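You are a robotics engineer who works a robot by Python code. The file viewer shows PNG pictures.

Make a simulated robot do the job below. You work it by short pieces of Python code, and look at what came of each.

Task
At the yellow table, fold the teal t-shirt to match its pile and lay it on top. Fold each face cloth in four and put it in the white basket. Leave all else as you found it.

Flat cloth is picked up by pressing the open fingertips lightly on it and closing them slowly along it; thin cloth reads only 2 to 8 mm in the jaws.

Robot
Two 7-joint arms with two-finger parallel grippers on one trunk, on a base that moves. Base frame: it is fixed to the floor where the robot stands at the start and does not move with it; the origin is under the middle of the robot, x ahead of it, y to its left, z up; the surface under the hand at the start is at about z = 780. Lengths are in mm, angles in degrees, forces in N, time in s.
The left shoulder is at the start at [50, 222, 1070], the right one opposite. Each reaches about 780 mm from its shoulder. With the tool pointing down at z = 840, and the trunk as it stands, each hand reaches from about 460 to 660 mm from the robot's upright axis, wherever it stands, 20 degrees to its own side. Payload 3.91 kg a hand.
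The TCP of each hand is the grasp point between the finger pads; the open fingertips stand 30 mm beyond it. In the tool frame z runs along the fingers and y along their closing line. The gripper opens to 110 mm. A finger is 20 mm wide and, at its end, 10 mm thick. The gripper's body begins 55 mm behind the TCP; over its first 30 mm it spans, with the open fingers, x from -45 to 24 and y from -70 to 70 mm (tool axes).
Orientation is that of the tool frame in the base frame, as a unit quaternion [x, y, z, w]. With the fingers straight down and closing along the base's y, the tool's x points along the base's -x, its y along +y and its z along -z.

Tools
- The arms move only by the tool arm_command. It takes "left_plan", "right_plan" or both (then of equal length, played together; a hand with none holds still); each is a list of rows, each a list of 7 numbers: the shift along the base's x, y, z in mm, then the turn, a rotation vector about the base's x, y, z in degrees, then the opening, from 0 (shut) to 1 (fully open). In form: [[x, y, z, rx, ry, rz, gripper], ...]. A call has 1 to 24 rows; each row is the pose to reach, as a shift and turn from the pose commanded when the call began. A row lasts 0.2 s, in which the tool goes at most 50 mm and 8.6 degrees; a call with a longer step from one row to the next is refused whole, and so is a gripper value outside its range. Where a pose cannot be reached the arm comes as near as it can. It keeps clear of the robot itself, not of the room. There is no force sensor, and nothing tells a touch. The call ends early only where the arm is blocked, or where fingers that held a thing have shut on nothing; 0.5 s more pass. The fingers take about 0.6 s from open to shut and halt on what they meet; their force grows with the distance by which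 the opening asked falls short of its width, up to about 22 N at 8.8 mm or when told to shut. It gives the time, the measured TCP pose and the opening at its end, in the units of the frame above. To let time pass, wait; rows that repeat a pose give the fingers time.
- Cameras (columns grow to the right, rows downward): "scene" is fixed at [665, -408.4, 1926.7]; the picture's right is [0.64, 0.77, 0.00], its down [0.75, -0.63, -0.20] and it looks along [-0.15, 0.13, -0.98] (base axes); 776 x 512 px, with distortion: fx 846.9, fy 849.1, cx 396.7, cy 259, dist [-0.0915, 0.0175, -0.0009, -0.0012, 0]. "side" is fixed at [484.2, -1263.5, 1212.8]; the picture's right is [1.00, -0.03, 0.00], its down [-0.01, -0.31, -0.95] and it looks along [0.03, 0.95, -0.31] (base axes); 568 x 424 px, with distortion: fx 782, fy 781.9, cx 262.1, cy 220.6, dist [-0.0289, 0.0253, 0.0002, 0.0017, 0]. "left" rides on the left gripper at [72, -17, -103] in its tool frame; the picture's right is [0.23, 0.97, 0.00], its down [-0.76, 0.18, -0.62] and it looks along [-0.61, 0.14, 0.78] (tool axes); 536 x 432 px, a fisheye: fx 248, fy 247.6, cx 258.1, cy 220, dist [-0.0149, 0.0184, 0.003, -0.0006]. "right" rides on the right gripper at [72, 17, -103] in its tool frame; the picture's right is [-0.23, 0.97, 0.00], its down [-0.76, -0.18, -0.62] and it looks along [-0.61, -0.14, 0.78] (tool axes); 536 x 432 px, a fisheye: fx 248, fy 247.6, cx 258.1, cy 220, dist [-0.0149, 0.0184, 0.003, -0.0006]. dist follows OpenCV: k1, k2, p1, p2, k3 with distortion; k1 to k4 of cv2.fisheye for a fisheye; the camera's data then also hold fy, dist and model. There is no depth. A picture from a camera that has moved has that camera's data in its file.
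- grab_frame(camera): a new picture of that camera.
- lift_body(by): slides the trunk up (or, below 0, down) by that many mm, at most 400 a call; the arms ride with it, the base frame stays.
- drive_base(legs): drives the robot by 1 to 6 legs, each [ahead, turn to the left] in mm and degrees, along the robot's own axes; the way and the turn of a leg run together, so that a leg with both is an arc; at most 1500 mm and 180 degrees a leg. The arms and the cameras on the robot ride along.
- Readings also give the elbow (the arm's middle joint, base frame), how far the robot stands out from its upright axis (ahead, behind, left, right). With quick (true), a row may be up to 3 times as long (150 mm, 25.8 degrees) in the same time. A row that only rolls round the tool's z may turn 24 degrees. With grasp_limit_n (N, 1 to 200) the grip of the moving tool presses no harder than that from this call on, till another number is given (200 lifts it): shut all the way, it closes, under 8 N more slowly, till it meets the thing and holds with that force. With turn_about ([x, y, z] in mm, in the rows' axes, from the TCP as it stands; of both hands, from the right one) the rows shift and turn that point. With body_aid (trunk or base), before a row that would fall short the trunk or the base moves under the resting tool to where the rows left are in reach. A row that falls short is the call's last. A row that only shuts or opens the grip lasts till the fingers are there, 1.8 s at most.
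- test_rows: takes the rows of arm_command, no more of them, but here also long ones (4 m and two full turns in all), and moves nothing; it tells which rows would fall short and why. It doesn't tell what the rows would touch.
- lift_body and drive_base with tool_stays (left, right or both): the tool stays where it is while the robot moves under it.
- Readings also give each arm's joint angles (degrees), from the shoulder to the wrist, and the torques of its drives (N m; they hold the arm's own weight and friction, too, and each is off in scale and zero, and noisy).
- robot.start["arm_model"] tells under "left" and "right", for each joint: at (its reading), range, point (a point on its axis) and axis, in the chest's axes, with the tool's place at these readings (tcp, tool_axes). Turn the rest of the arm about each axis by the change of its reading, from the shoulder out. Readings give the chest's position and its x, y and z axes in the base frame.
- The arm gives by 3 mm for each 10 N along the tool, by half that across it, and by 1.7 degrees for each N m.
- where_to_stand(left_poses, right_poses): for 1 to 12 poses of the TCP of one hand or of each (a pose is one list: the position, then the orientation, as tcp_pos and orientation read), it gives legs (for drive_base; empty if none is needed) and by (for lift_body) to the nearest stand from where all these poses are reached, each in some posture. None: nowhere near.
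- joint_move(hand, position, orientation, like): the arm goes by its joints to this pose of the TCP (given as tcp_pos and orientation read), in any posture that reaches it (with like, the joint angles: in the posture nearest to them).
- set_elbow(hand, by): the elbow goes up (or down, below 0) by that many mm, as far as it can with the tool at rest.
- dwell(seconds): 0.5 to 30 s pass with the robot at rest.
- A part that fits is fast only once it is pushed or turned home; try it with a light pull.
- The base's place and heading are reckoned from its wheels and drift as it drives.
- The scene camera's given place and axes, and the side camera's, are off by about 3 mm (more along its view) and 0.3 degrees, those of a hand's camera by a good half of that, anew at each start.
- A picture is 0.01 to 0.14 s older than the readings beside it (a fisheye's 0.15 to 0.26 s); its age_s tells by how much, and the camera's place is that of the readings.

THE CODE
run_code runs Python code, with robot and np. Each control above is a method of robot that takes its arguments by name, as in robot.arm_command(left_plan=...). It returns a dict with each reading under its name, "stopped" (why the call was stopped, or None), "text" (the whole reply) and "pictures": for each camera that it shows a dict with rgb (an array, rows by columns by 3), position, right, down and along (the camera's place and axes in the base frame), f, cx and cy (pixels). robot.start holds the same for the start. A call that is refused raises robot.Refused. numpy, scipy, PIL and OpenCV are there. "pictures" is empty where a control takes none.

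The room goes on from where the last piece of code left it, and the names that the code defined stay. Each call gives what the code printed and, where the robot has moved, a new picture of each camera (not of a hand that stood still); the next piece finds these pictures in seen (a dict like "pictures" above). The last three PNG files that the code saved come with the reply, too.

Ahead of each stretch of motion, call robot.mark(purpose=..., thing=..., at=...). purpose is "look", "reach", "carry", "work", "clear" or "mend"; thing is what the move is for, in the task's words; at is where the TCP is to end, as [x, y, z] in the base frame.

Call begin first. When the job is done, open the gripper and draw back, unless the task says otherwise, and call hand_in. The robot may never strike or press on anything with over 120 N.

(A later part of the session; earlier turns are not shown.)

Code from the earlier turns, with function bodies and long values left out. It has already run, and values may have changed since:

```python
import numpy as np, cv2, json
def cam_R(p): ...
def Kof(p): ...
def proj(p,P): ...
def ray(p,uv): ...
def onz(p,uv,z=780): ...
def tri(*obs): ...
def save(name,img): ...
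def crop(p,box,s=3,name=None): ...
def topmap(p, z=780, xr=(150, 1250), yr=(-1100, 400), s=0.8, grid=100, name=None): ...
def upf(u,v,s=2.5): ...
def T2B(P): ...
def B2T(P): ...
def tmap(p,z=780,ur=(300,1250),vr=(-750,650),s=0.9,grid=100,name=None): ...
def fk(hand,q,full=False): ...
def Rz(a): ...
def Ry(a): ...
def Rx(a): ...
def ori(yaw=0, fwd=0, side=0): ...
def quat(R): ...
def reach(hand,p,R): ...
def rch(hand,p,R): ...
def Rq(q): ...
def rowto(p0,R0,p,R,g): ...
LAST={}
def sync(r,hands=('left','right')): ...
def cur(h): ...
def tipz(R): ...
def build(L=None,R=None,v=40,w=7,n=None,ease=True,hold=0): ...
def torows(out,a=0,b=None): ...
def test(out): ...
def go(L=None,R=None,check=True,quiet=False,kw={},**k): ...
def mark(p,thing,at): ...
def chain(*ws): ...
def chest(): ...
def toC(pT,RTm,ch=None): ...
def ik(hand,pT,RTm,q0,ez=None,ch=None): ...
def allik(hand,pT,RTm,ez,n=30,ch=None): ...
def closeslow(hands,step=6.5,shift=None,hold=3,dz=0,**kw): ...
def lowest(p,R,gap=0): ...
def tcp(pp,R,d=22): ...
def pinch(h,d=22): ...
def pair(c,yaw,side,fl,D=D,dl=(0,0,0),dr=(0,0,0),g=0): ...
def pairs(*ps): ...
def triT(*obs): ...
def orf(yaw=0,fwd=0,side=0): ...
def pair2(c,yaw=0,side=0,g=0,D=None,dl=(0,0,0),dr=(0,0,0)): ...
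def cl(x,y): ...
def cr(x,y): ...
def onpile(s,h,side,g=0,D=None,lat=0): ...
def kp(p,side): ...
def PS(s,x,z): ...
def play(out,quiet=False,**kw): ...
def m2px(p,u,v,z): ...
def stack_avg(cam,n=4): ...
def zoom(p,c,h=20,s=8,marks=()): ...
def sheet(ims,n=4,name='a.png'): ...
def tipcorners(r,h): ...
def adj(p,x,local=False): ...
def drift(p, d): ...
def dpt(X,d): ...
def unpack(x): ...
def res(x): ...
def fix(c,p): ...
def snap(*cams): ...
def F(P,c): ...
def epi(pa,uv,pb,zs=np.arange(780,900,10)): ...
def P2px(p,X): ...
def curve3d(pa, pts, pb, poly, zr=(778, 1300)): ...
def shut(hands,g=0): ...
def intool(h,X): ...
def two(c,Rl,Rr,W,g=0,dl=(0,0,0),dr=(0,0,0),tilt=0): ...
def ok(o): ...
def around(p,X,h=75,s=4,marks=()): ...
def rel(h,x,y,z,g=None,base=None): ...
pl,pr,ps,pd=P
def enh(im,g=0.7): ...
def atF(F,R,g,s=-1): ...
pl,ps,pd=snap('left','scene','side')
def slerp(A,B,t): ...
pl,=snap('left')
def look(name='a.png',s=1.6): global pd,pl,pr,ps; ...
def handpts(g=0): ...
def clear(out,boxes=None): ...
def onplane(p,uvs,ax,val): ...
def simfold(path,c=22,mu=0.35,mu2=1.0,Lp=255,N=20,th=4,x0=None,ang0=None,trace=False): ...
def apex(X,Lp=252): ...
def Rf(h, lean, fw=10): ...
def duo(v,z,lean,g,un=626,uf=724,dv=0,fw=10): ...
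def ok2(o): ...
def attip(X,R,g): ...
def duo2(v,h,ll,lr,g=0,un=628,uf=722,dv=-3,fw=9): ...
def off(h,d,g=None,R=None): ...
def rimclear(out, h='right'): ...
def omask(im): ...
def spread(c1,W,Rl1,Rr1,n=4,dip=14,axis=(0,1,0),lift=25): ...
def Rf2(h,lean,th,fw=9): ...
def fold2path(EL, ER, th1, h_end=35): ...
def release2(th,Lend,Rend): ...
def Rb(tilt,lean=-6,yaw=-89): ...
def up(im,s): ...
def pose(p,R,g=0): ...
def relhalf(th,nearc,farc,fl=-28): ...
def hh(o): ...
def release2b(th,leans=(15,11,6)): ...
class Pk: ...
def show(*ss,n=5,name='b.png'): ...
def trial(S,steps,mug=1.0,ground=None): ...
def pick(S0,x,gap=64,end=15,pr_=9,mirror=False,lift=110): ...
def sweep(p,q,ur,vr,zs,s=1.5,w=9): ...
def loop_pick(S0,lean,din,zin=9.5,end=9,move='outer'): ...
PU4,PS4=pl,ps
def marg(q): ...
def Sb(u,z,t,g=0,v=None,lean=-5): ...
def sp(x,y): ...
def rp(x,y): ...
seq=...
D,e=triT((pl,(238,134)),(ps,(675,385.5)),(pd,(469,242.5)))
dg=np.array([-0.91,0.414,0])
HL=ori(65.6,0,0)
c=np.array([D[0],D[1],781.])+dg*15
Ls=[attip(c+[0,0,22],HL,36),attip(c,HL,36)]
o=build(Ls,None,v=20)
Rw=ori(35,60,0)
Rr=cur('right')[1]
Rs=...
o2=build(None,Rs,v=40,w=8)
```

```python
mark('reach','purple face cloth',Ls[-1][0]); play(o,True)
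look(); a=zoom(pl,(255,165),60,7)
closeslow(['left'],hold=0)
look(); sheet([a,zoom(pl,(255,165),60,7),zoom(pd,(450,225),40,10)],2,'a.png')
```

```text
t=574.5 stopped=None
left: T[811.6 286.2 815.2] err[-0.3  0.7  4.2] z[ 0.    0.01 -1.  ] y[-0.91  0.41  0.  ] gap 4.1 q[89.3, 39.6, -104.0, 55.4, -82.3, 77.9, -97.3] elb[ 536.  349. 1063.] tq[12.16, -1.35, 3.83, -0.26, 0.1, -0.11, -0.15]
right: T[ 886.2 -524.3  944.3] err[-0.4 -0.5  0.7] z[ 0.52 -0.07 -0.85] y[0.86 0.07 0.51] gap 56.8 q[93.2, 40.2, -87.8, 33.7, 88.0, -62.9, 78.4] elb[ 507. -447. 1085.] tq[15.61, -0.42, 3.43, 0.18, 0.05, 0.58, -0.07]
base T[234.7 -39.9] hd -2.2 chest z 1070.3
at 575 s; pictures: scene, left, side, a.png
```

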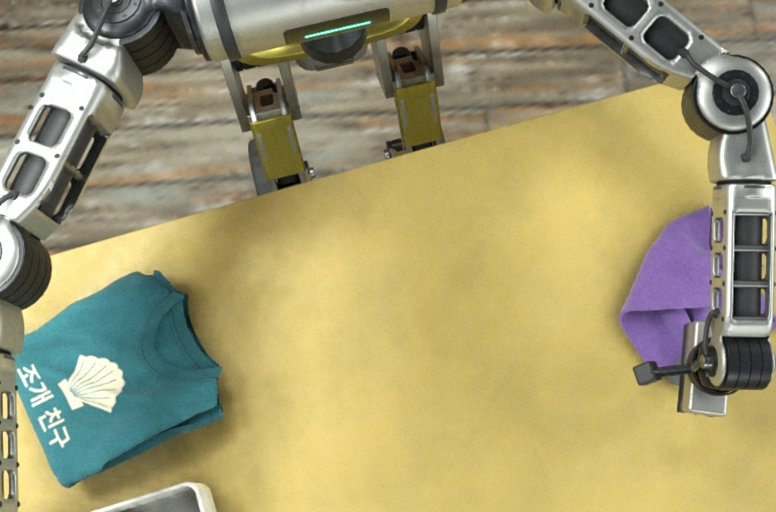

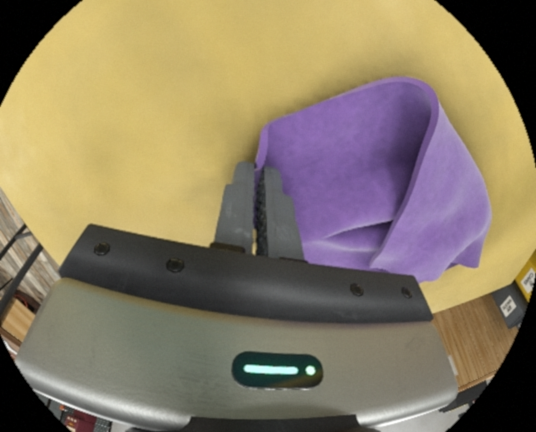

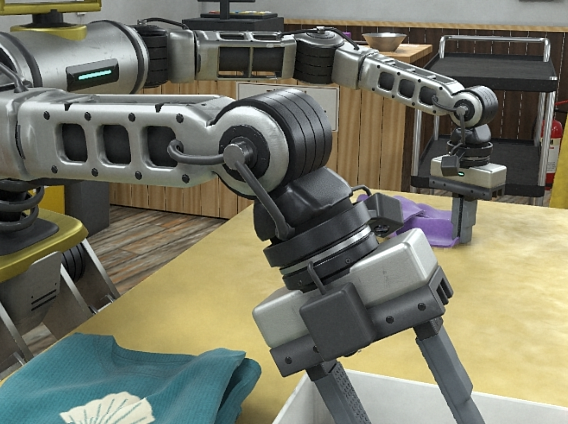

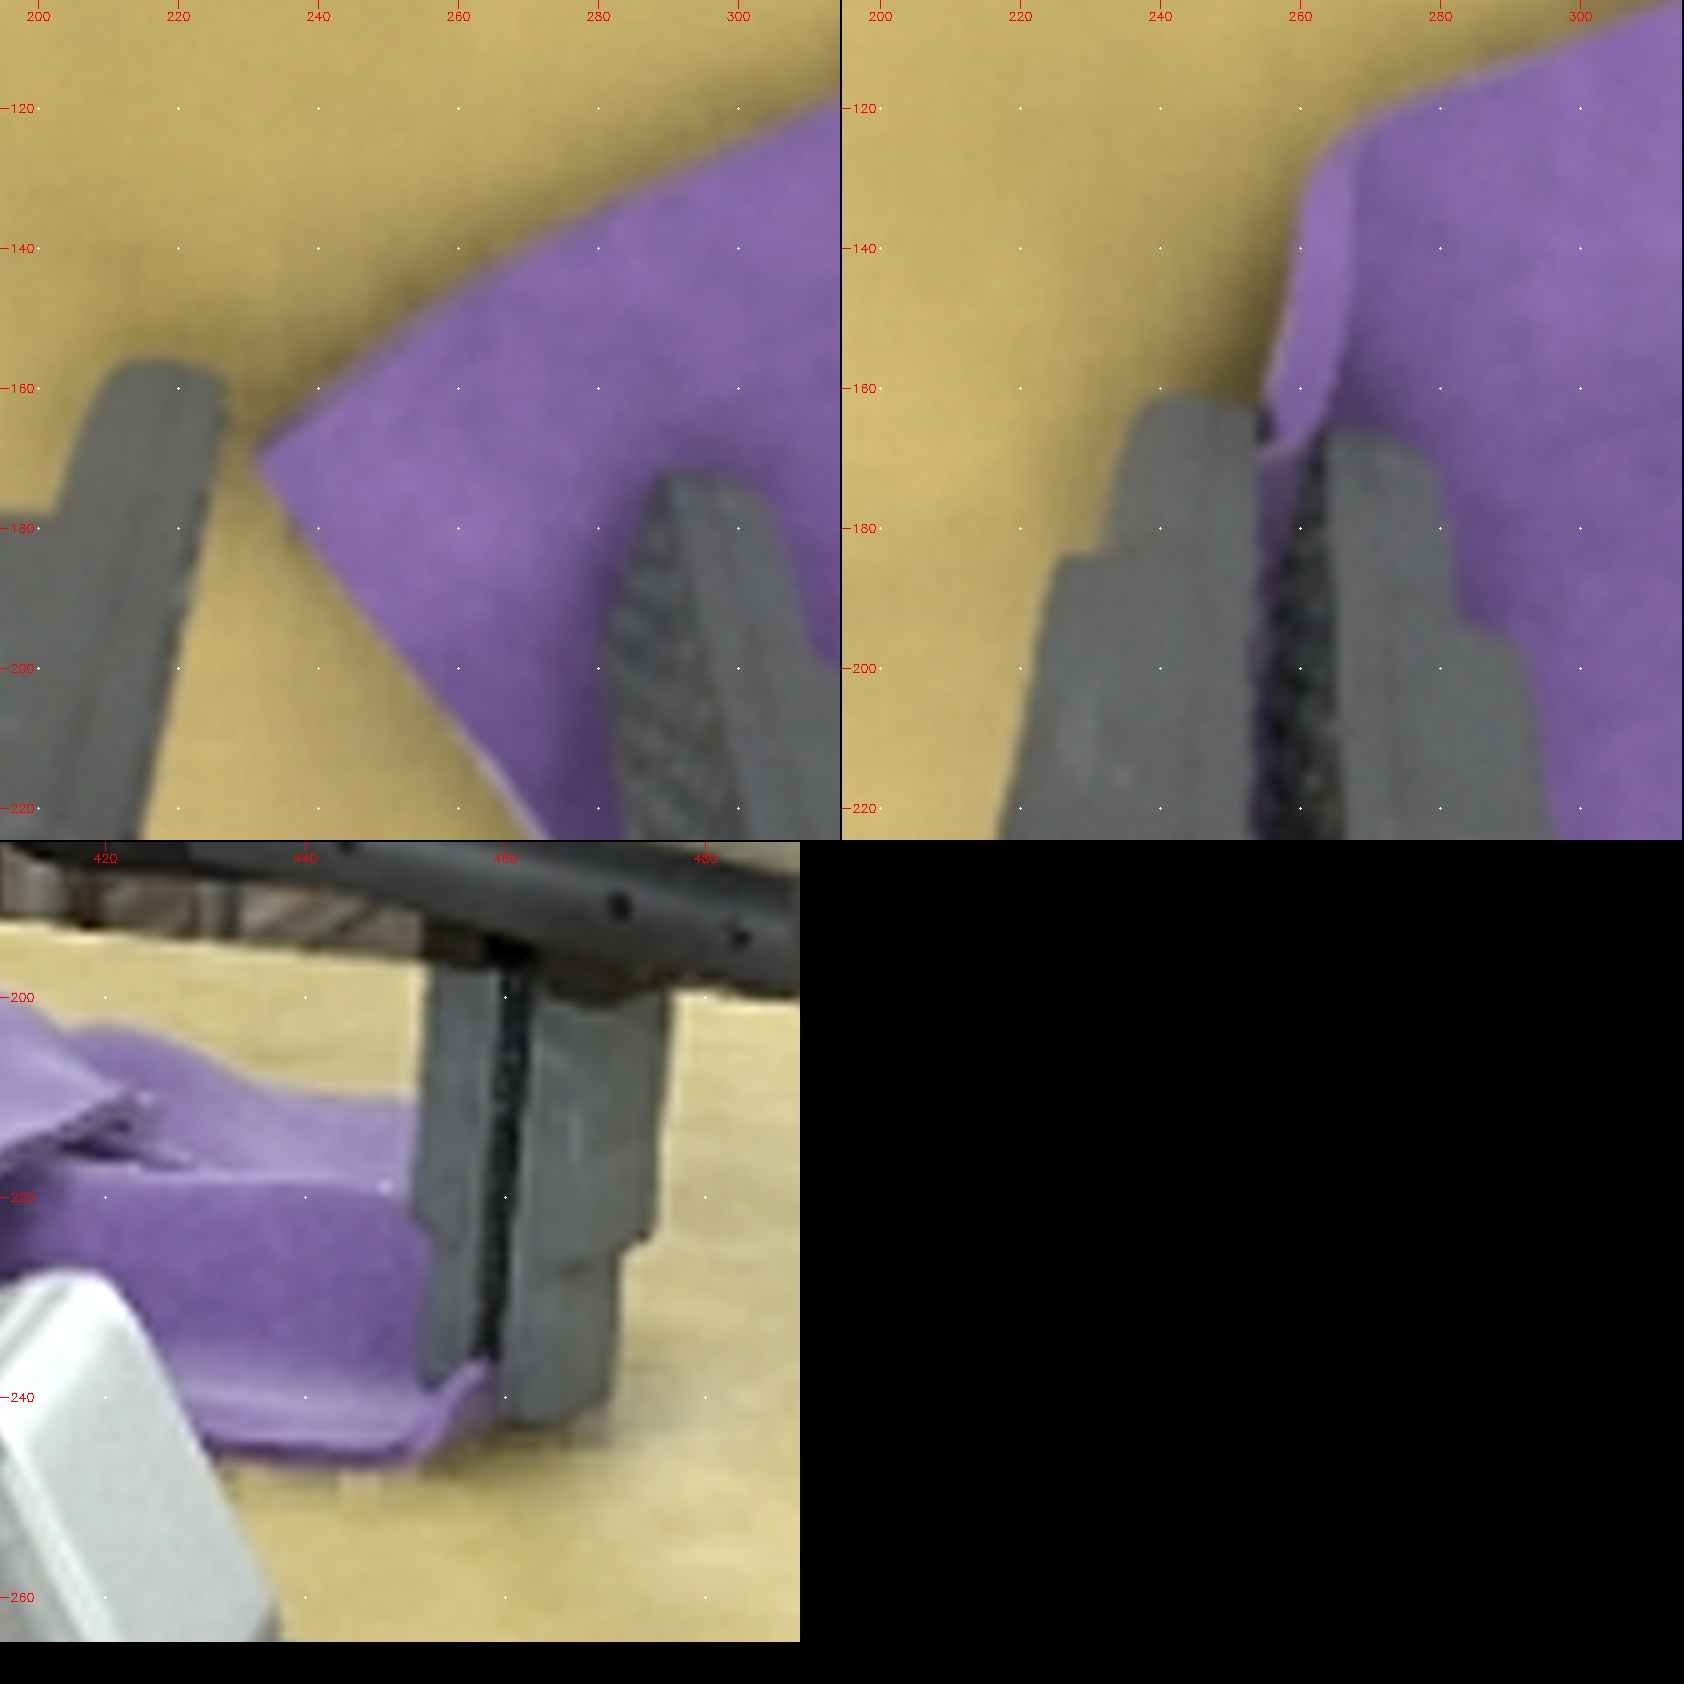

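```python
Rh=ori(108,-32,0); p=pinch('left'); Al=cur('left')[1]; Rr=cur('right')[1]; Rw=ori(42,58,0)
Ls=[pose(p+[-8,2,60],Al),pose((765,255,965),slerp(Al,Rh,.3)),pose((705,160,1105),slerp(Al,Rh,.7)),pose((660,70,1172),Rh)]
Rs=[attip((880,-505,950),slerp(Rr,Rw,.08),52),attip((820,-410,970),slerp(Rr,Rw,.35),48),attip((745,-260,965),slerp(Rr,Rw,.72),44),(np.array([675,-150,965.]),Rw,40)]
o=build(Ls,Rs,v=30,w=7); print(ok2(o),clear(o),hh(o),rimclear(o),len(o['left']))
print(P2px(pd,np.array([[660,70,1172],[660,-20,940],[660,70,810],[675,-150,965],[555,-258,1066]],float)).round())
```

```text
(True, '20 rows: every row is in reach') {'left': {'tipz': 796, 'bodyz': 881, 'pile': 463, 'basket': 510}, 'right': {'tipz': 907, 'bodyz': 934, 'pile': 80, 'basket': 35}} 222 75 20
[[343.  -2.]
 [318. 185.]
 [335. 256.]
 [296. 194.]
 [153. 114.]]
at 575 s; pictures: scene, side
```

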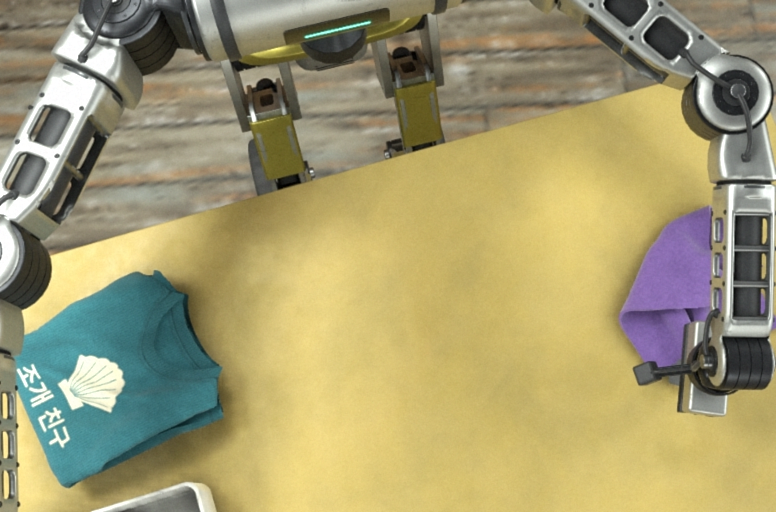

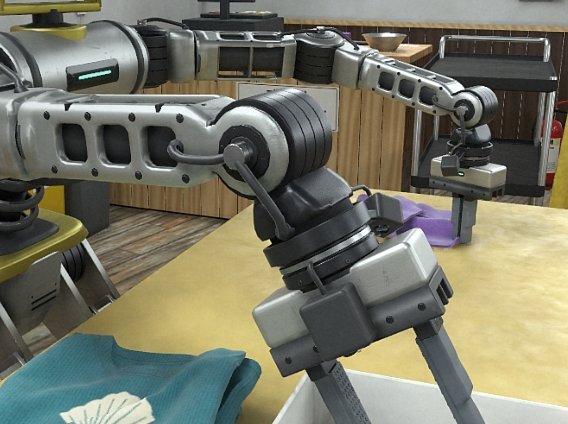

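```python
mark('work','purple face cloth',Ls[-1][0]); play(o)
look(); sheet([up(pl['rgb'],1.7),up(pr['rgb'],1.7),up(pd['rgb'][:300,200:460],3),up(ps['rgb'][200:440,380:660],3.2)],2,'a.png')
```

```text
t=578.9 stopped=None
left: T[ 655.5   80.8 1191.2] err[-0.9 -0.3  0.5] z[ 0.17 -0.5  -0.85] y[-0.95 -0.31 -0.  ] gap 4.1 q[126.9, 45.5, -85.4, 91.5, -52.6, 87.5, -13.5] elb[ 473.  375. 1206.] tq[11.25, -3.1, 6.03, -2.63, 0.17, -0.21, -0.12]
right: T[ 674.6 -150.5  965. ] err[-0.4 -0.5  0. ] z[ 0.63  0.57 -0.53] y[-0.67  0.74 -0.  ] gap 40.0 q[93.0, 60.7, -94.5, 130.6, 53.5, -38.4, 44.4] elb[ 428. -518. 1078.] tq[9.28, 0.12, 5.83, 0.16, -0.3, 0.68, -0.07]
base T[234.7 -39.9] hd -2.2 chest z 1070.9
at 579 s; pictures: scene, right, left, side, a.png
```

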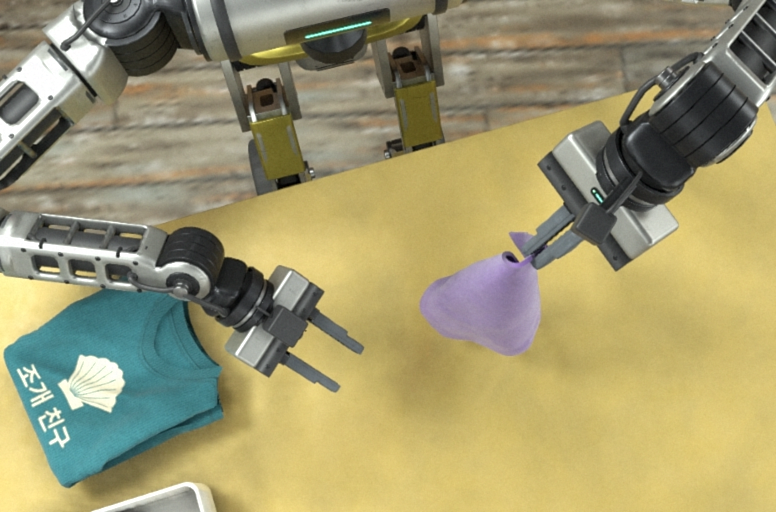

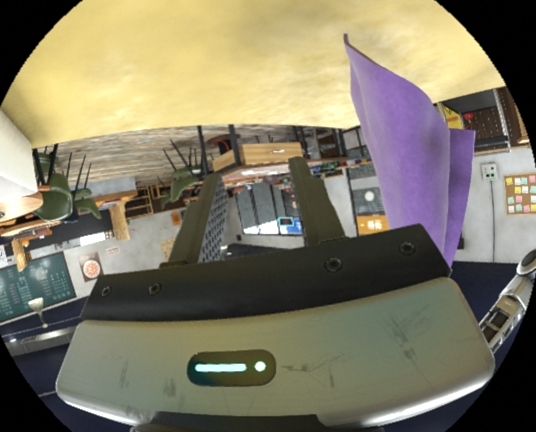

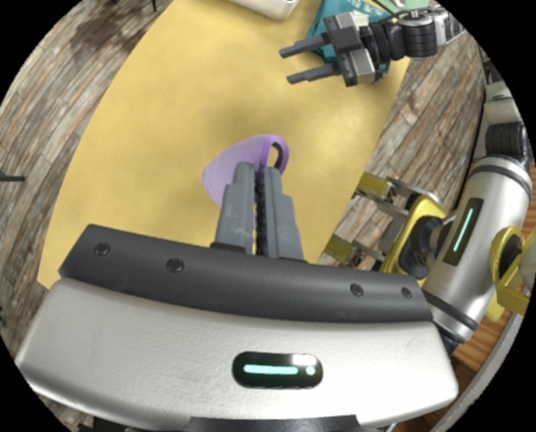

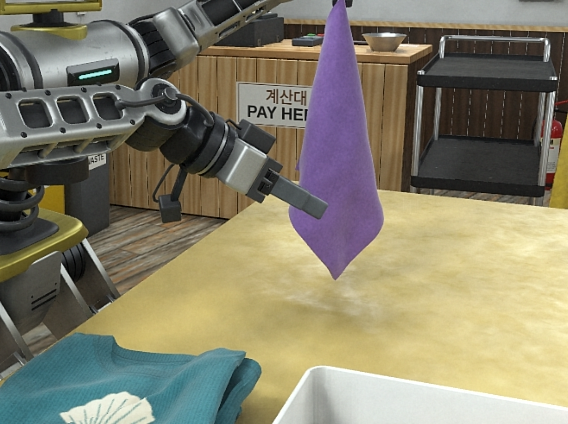

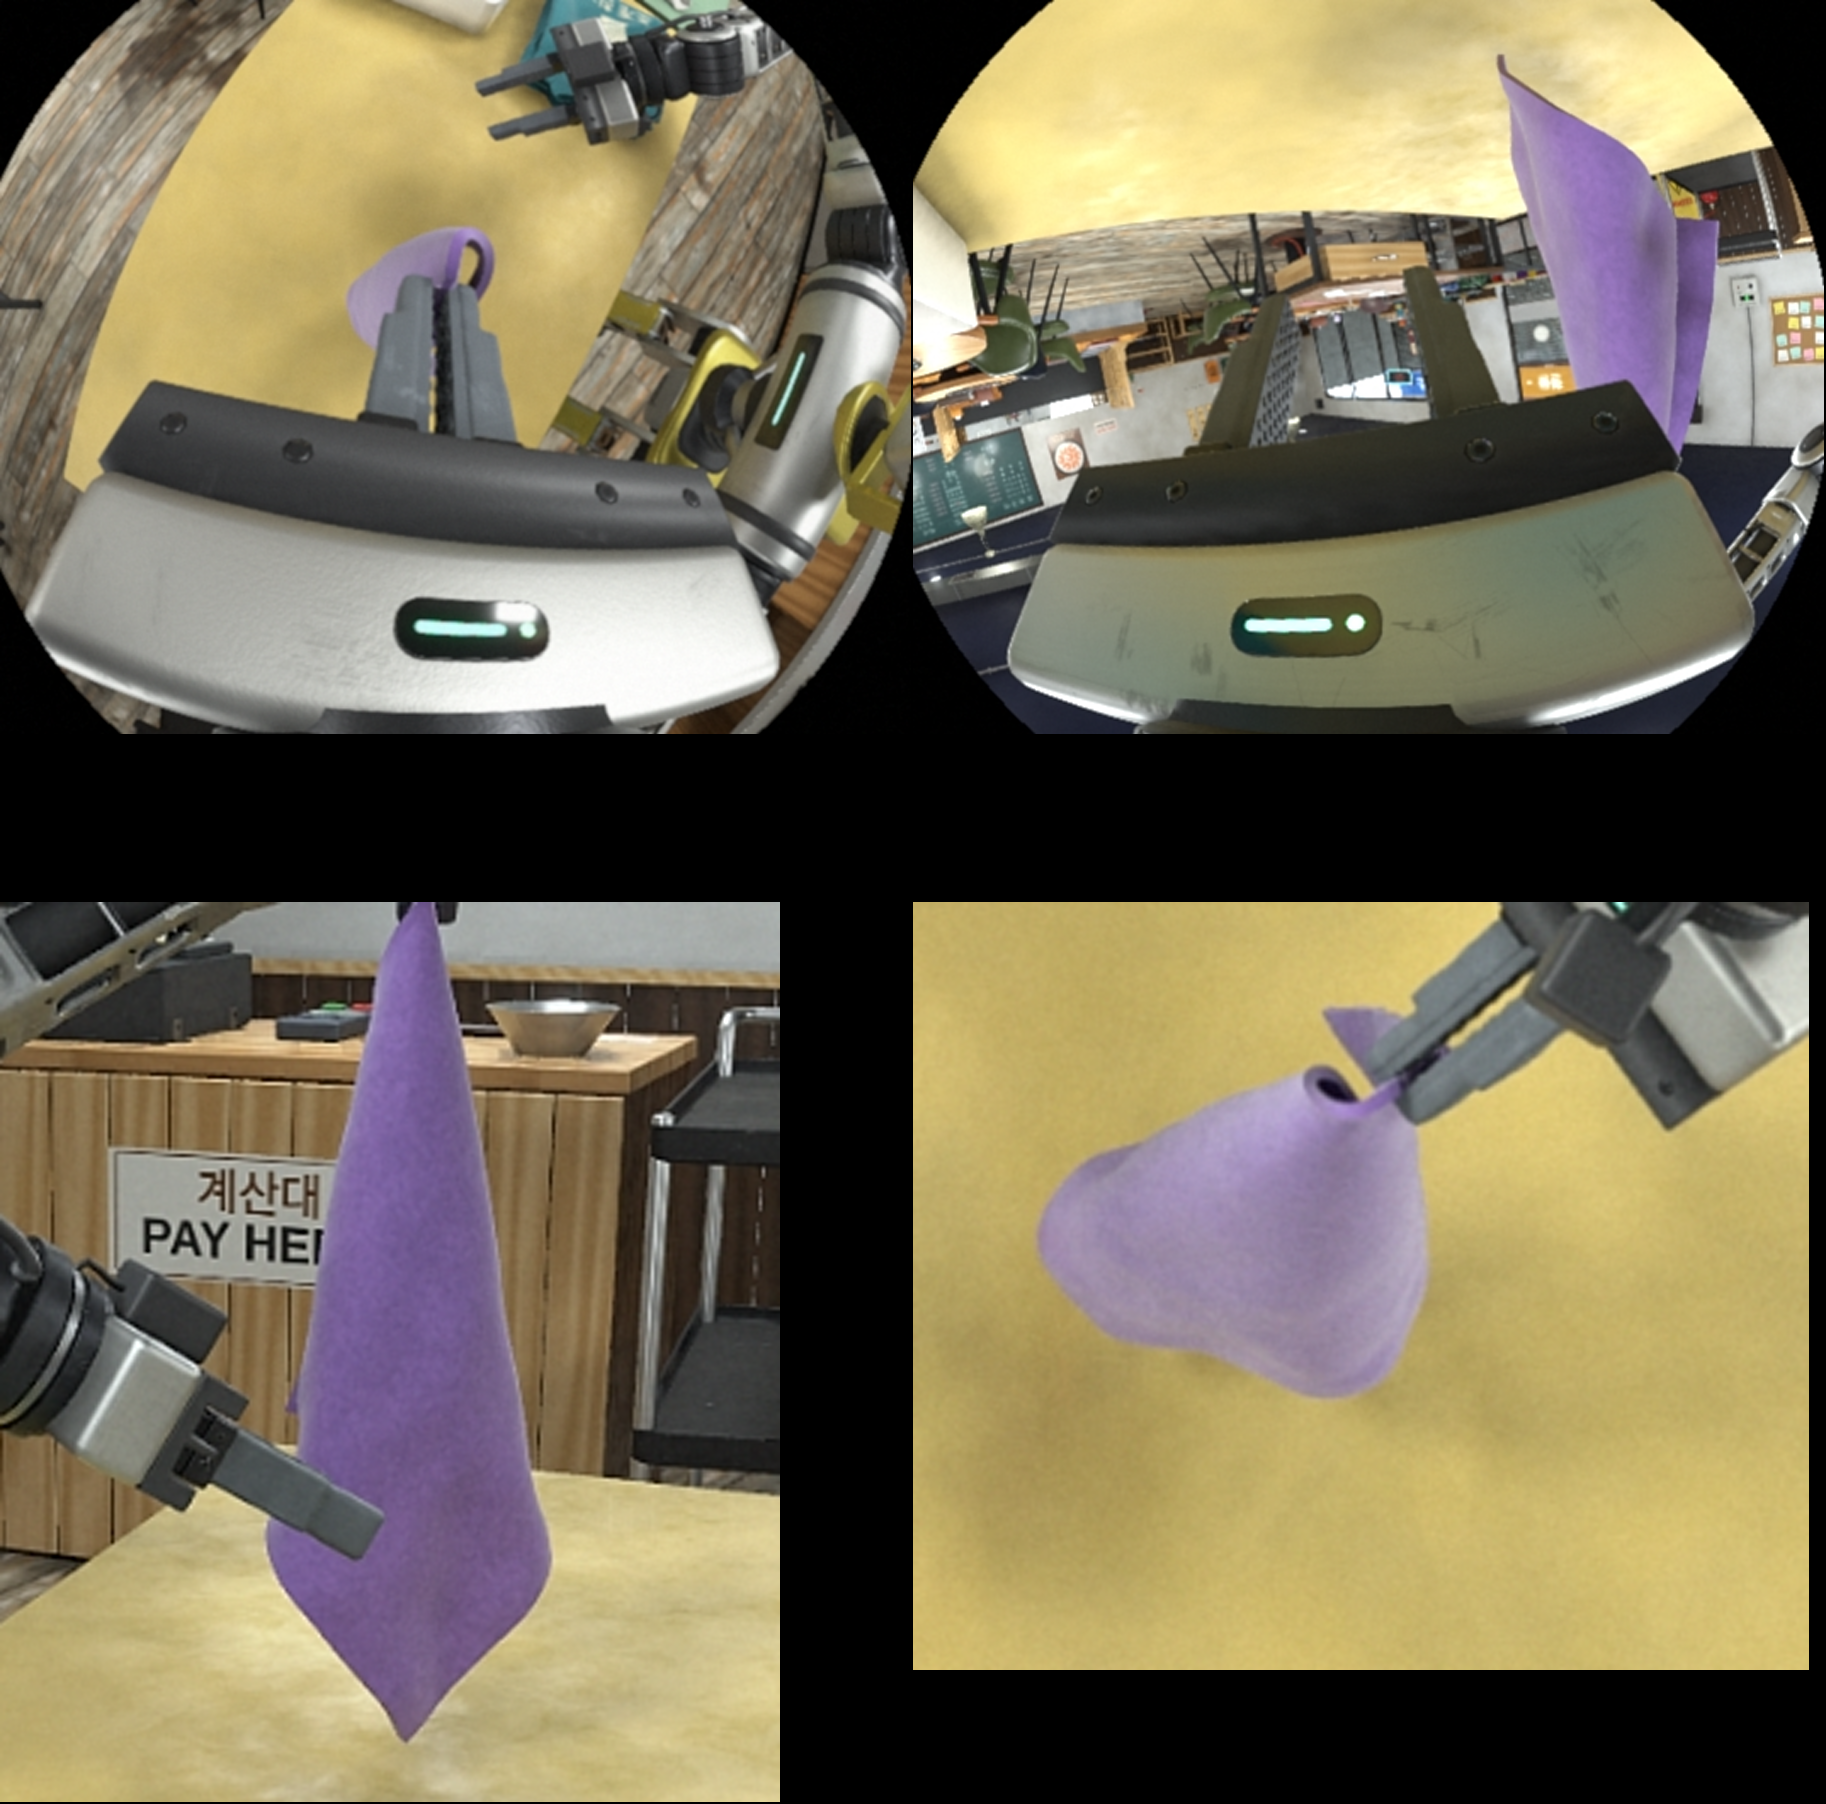

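```python
sheet([zoom(pl,(255,170),60,7),zoom(pr,(430,130),70,6),zoom(ps,(500,270),60,7),zoom(pd,(320,180),60,7)],2,'a.png')
print(triT((ps,(509,233)),(pd,(295.5,170.5)),(pr,(474,130))))
print(triT((pd,(335,280)),(pr,(345,34))))
for j in robot.start['arm_model']['left']['joints'] if isinstance(robot.start['arm_model']['left'],dict) and 'joints' in robot.start['arm_model']['left'] else []: print(j['range'])
```

```text
(array([586.9,  97.9, 926.3]), [[0.2, 0.1], [-0.8, -1.1], [-1.2, -1.1]])
(array([678.4,  13.8, 798.5]), [[0.4, -0.9], [-0.4, -1.2]])
at 579 s; pictures: a.png
```

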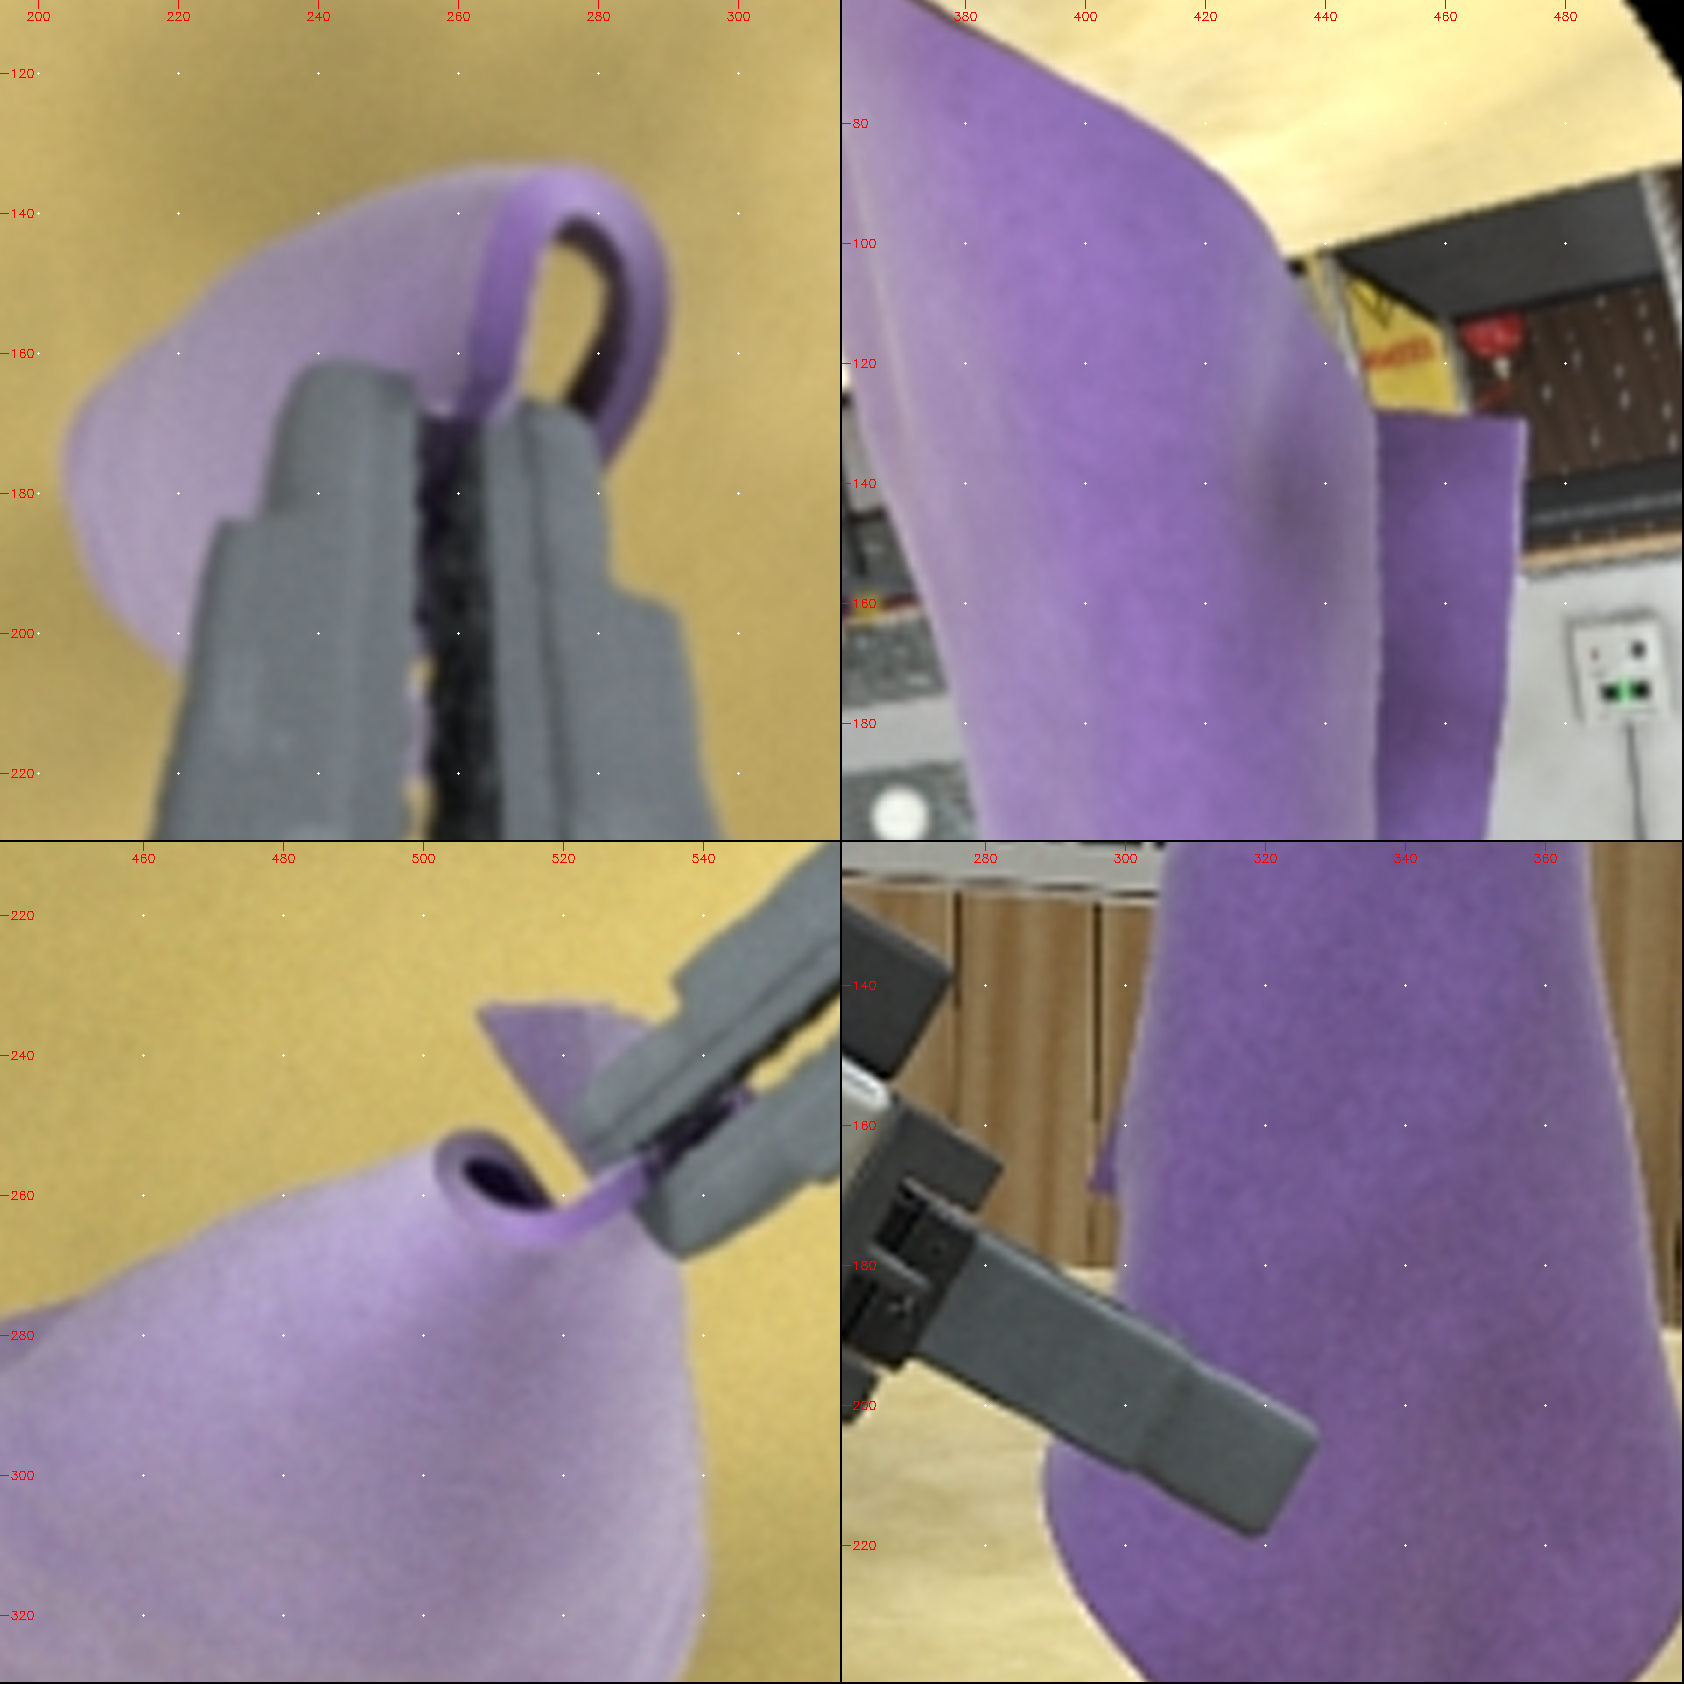

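```python
q0=np.array(LAST['left_joint angles'])
for yawl,fw in ((90,-28),(250,28),(260,28),(270,28)):
    print('yaw',yawl)
    Rl=ori(yawl,fw,0) if yawl==90 else Ry(0)@Rx(-28)@ori(yawl,0,0)
    for c,t in (((610,110,1062),10),((661,110,1016),10),((742,110,937),10),((692,115,874),20),((632,118,808),28)):
        R_=Ry(-t)@Rl; out=[]
        for ez in (1000,1100,1200):
            qq=q0.copy(); qq[6]=0 if yawl==90 else 160
            q,e,el=ik('left',tcp(np.array(c,float),R_),R_,qq,ez)
            out.append(f"{q[3:].round().astype(int)} e{e:.0f} ez{el[2]:.0f}")
        print(c,' | '.join(out))
```

```text
yaw 90
(610, 110, 1062) [117 -33  59 -53] e3 ez1265 | [117 -33  59 -53] e3 ez1265 | [117 -33  59 -53] e3 ez1265
(661, 110, 1016) [111 -35  52 -59] e2 ez1257 | [111 -35  52 -59] e2 ez1258 | [111 -35  52 -59] e3 ez1258
(742, 110, 937) [ 95 -31  45 -72] e2 ez1229 | [ 95 -31  45 -72] e2 ez1229 | [ 95 -31  45 -72] e2 ez1229
(692, 115, 874) [117 -69  27 -48] e2 ez1189 | [117 -69  27 -48] e2 ez1189 | [117 -69  27 -48] e3 ez1189
(632, 118, 808) [ 132 -130   25   -6] e3 ez1127 | [ 132 -130   25   -6] e3 ez1127 | [ 132 -130   25   -6] e3 ez1128
yaw 250
(610, 110, 1062) [117 -33  59 107] e3 ez1265 | [117 -33  59 107] e3 ez1265 | [117 -33  59 107] e3 ez1265
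(661, 110, 1016) [111 -35  52 101] e2 ez1257 | [111 -35  52 101] e2 ez1257 | [111 -35  52 101] e3 ez1258
(742, 110, 937) [ 95 -31  45  88] e2 ez1229 | [ 95 -31  45  88] e2 ez1229 | [ 95 -31  45  88] e2 ez1229
(692, 115, 874) [117 -69  27 112] e2 ez1189 | [117 -69  27 112] e2 ez1189 | [117 -69  27 112] e3 ez1189
(632, 118, 808) [ 132 -130   25  154] e3 ez1127 | [ 132 -130   25  154] e3 ez1127 | [ 132 -130   25  154] e3 ez1128
yaw 260
(610, 110, 1062) [117 -33  59 117] e3 ez1265 | [117 -33  59 117] e3 ez1265 | [117 -33  59 117] e3 ez1265
(661, 110, 1016) [111 -35  52 111] e2 ez1257 | [111 -35  52 111] e2 ez1257 | [111 -35  52 111] e3 ez1258
(742, 110, 937) [ 95 -31  45  98] e2 ez1229 | [ 95 -31  45  98] e2 ez1229 | [ 95 -31  45  98] e2 ez1229
(692, 115, 874) [117 -69  27 122] e2 ez1189 | [117 -69  27 122] e2 ez1189 | [117 -69  27 122] e3 ez1189
(632, 118, 808) [ 132 -130   25  164] e3 ez1127 | [ 132 -130   25  164] e3 ez1127 | [ 132 -130   25  164] e3 ez1128
yaw 270
(610, 110, 1062) [117 -33  59 127] e3 ez1265 | [117 -33  59 127] e3 ez1265 | [117 -33  59 127] e3 ez1265
(661, 110, 1016) [111 -35  52 121] e2 ez1257 | [111 -35  52 121] e2 ez1257 | [111 -35  52 121] e3 ez1258
(742, 110, 937) [ 95 -31  45 108] e2 ez1229 | [ 95 -31  45 108] e2 ez1229 | [ 95 -31  45 108] e2 ez1229
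(692, 115, 874) [117 -69  27 132] e2 ez1189 | [117 -69  27 132] e2 ez1189 | [117 -69  27 132] e3 ez1189
(632, 118, 808) [ 131 -128   25  171] e3 ez1127 | [ 131 -127   25  171] e4 ez1127 | [ 131 -127   25  171] e4 ez1128
at 579 s; pictures: none, as the robot has not moved
```

```python
print('lower edge',triT((ps,(526,233)),(pr,(458,128.5))),triT((ps,(520,233)),(pr,(458,128.5))),triT((ps,(532,234)),(pr,(452,128))))
print('bulge',onplane(ps,[(421,305),(430,287),(450,337),(515,355)],2,900).round())
print('bulge side',onplane(pd,[(289,210)],1,0).round(), 'pr',onplane(pr,[(449,150)],1,10).round())
Rh2=ori(138,-32,0)
Ls=[pose((725,70,1174),Rh2)]; Rs=[(np.array([632,-60,965.]),ori(74,62,0),40)]
o=build(Ls,Rs,v=18,w=4.5); print(ok2(o),hh(o),len(o['left']))
```

```text
lower edge (array([599.6, 117.1, 922.3]), [[0.9, 6.3], [5.8, 0.3]]) (array([598.2, 109.7, 923.2]), [[1.0, 6.7], [6.4, 0.3]]) (array([605.4, 123.5, 920.1]), [[1.0, 8.7], [7.9, 0.4]])
bulge [[638. -29. 900.]
 [619. -12. 900.]
 [685.  -6. 900.]
 [729.  63. 900.]]
bulge side [[614.   0. 895.]] pr [[607.  10. 950.]]
(True, '9 rows: every row is in reach') 216 9
at 582 s; pictures: scene, side
```

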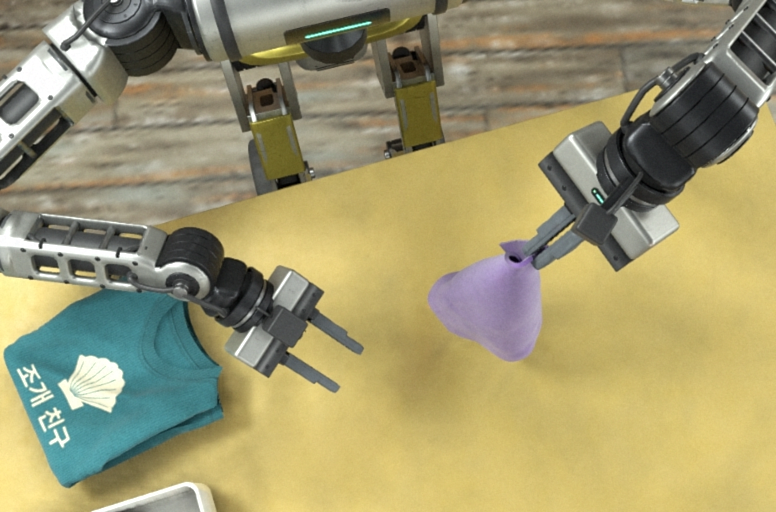

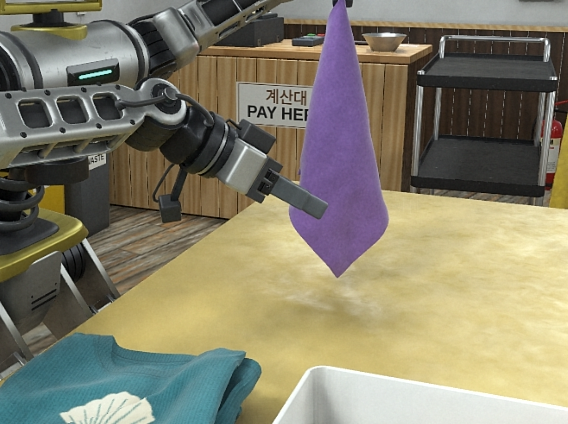

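```python
look(); sheet([zoom(pl,(255,170),60,7),zoom(pr,(430,130),70,6),zoom(ps,(490,280),70,6),zoom(pd,(335,200),70,6)],2,'a.png')
```

```text
at 586 s; pictures: a.png
```

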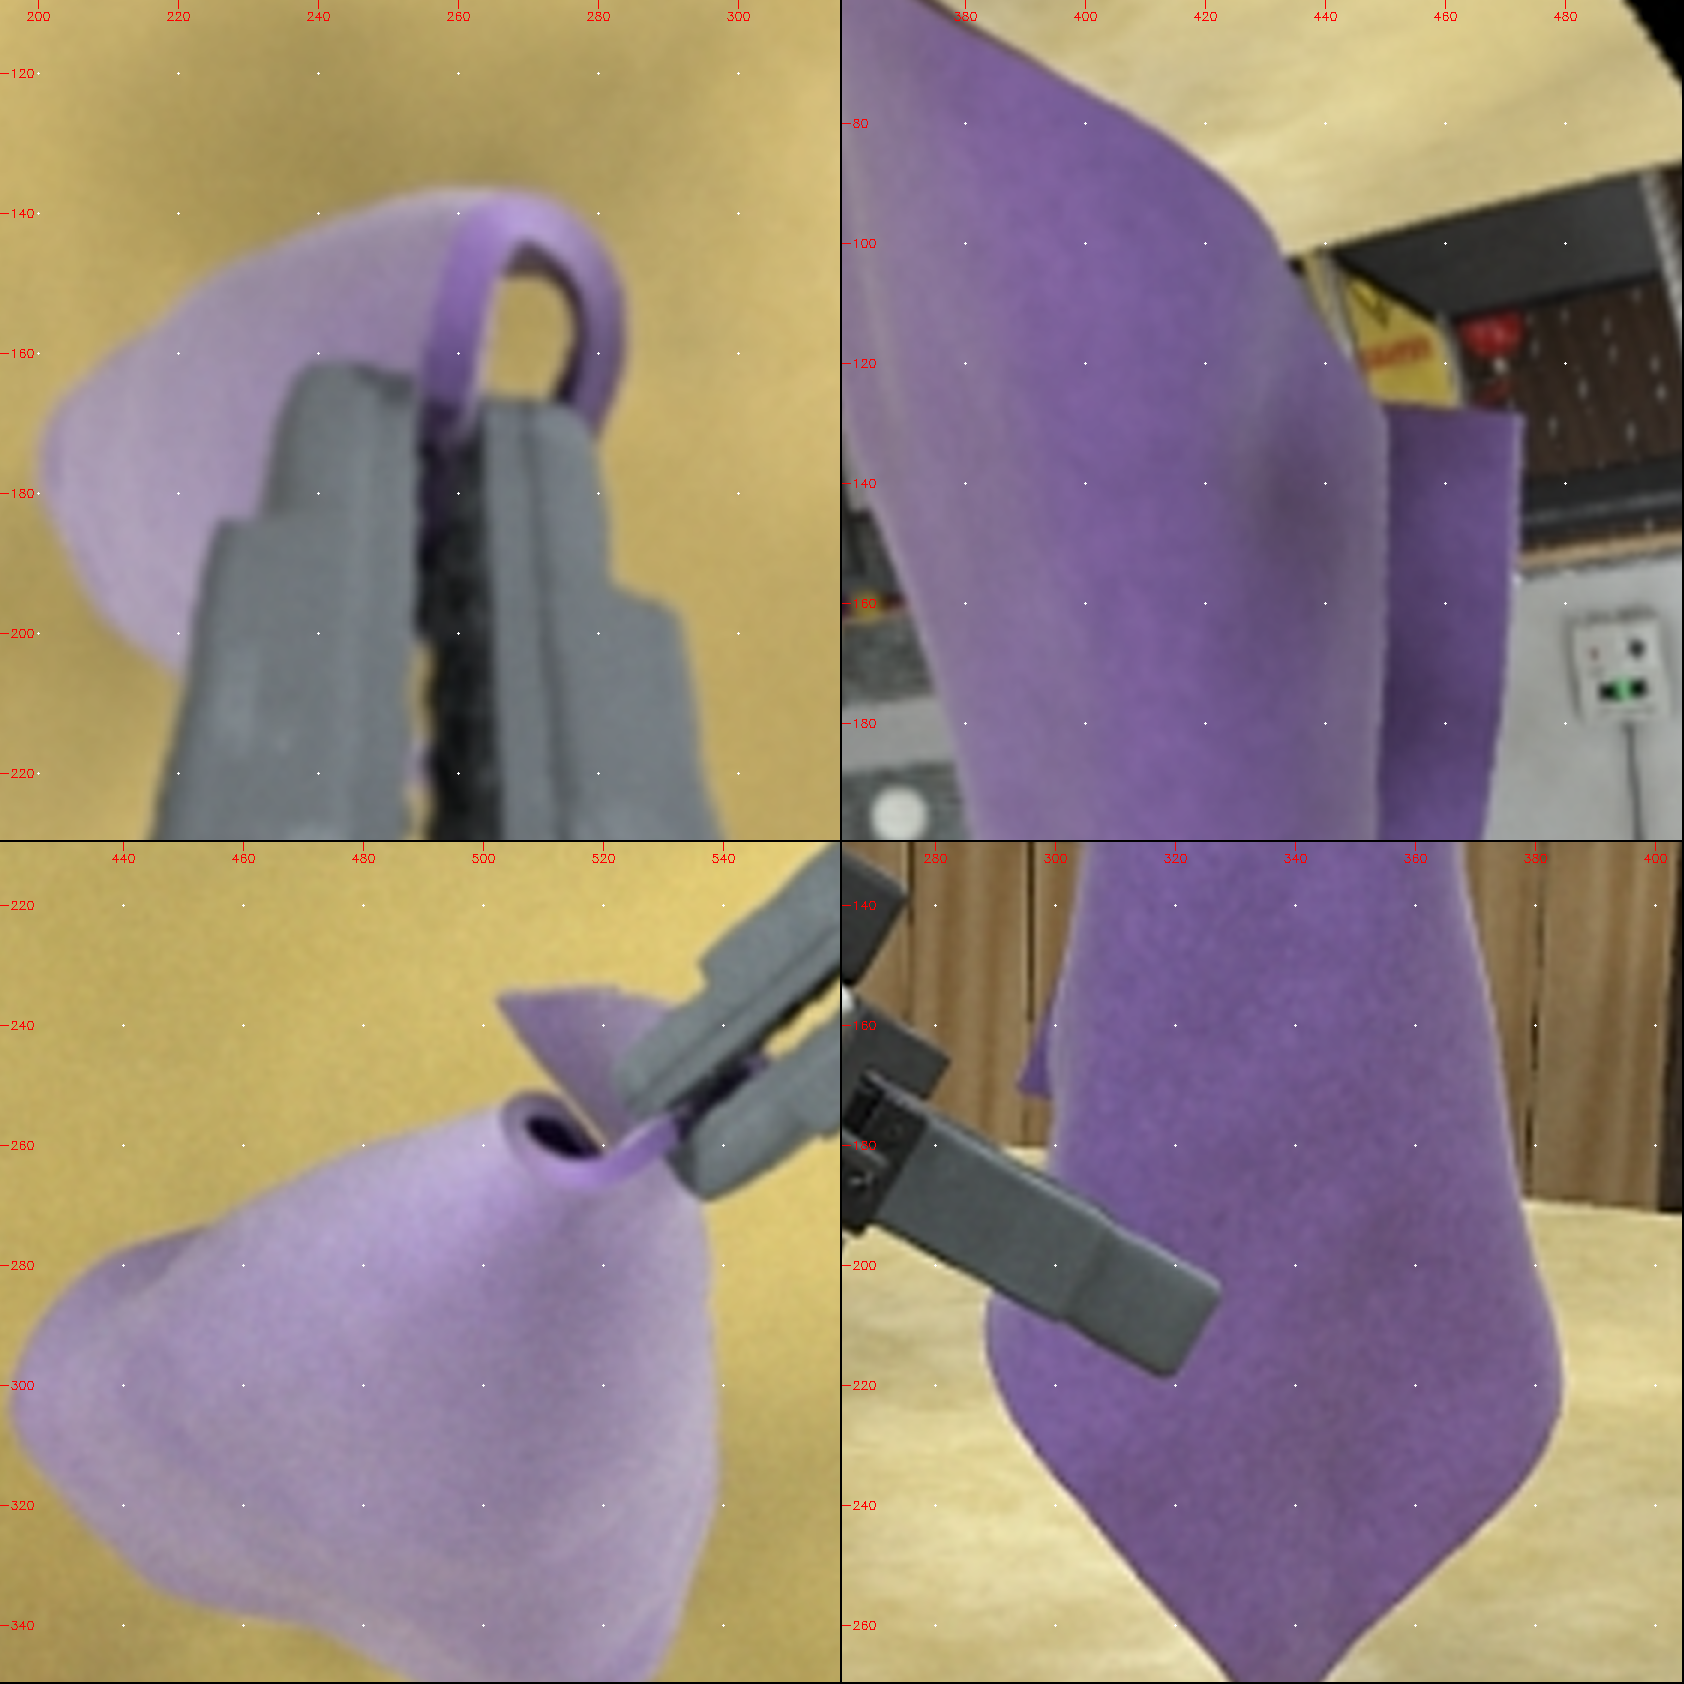

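```python
Ls=[pose((725,70,1174),Rh2)]; Rs=[(np.array([622,-45,965.]),ori(72,64,0),38)]
mark('reach','purple face cloth',Rs[-1][0]); go(Ls,Rs,v=16,w=4)
look(); sheet([zoom(pl,(255,170),60,7),zoom(pr,(290,140),70,6),zoom(ps,(490,320),70,6),zoom(pd,(345,180),70,6)],2,'a.png')
```

```text
10 rows: every row is in reach
t=588.4 stopped=None
left: T[ 716.5   78.1 1193. ] err[0.2 0.3 0.3] z[ 0.39 -0.35 -0.85] y[-0.67 -0.74 -0.  ] gap 3.8 q[131.3, 39.3, -93.9, 86.7, -64.8, 82.0, 12.0] elb[ 478.  349. 1231.] tq[11.62, -2.18, 6.05, -2.35, -0.14, -0.3, -0.14]
right: T[622.8 -45.  965.1] err[0.8 0.  0.1] z[ 0.27  0.86 -0.44] y[-0.95  0.31 -0.  ] gap 36.8 q[98.1, 47.9, -104.0, 125.8, 79.9, -16.7, 10.8] elb[ 479. -477. 1097.] tq[10.57, 0.21, 6.04, 0.06, -0.07, 0.92, -0.01]
base T[234.7 -39.9] hd -2.2 chest z 1071.4
at 588 s; pictures: scene, right, left, side, a.png
```

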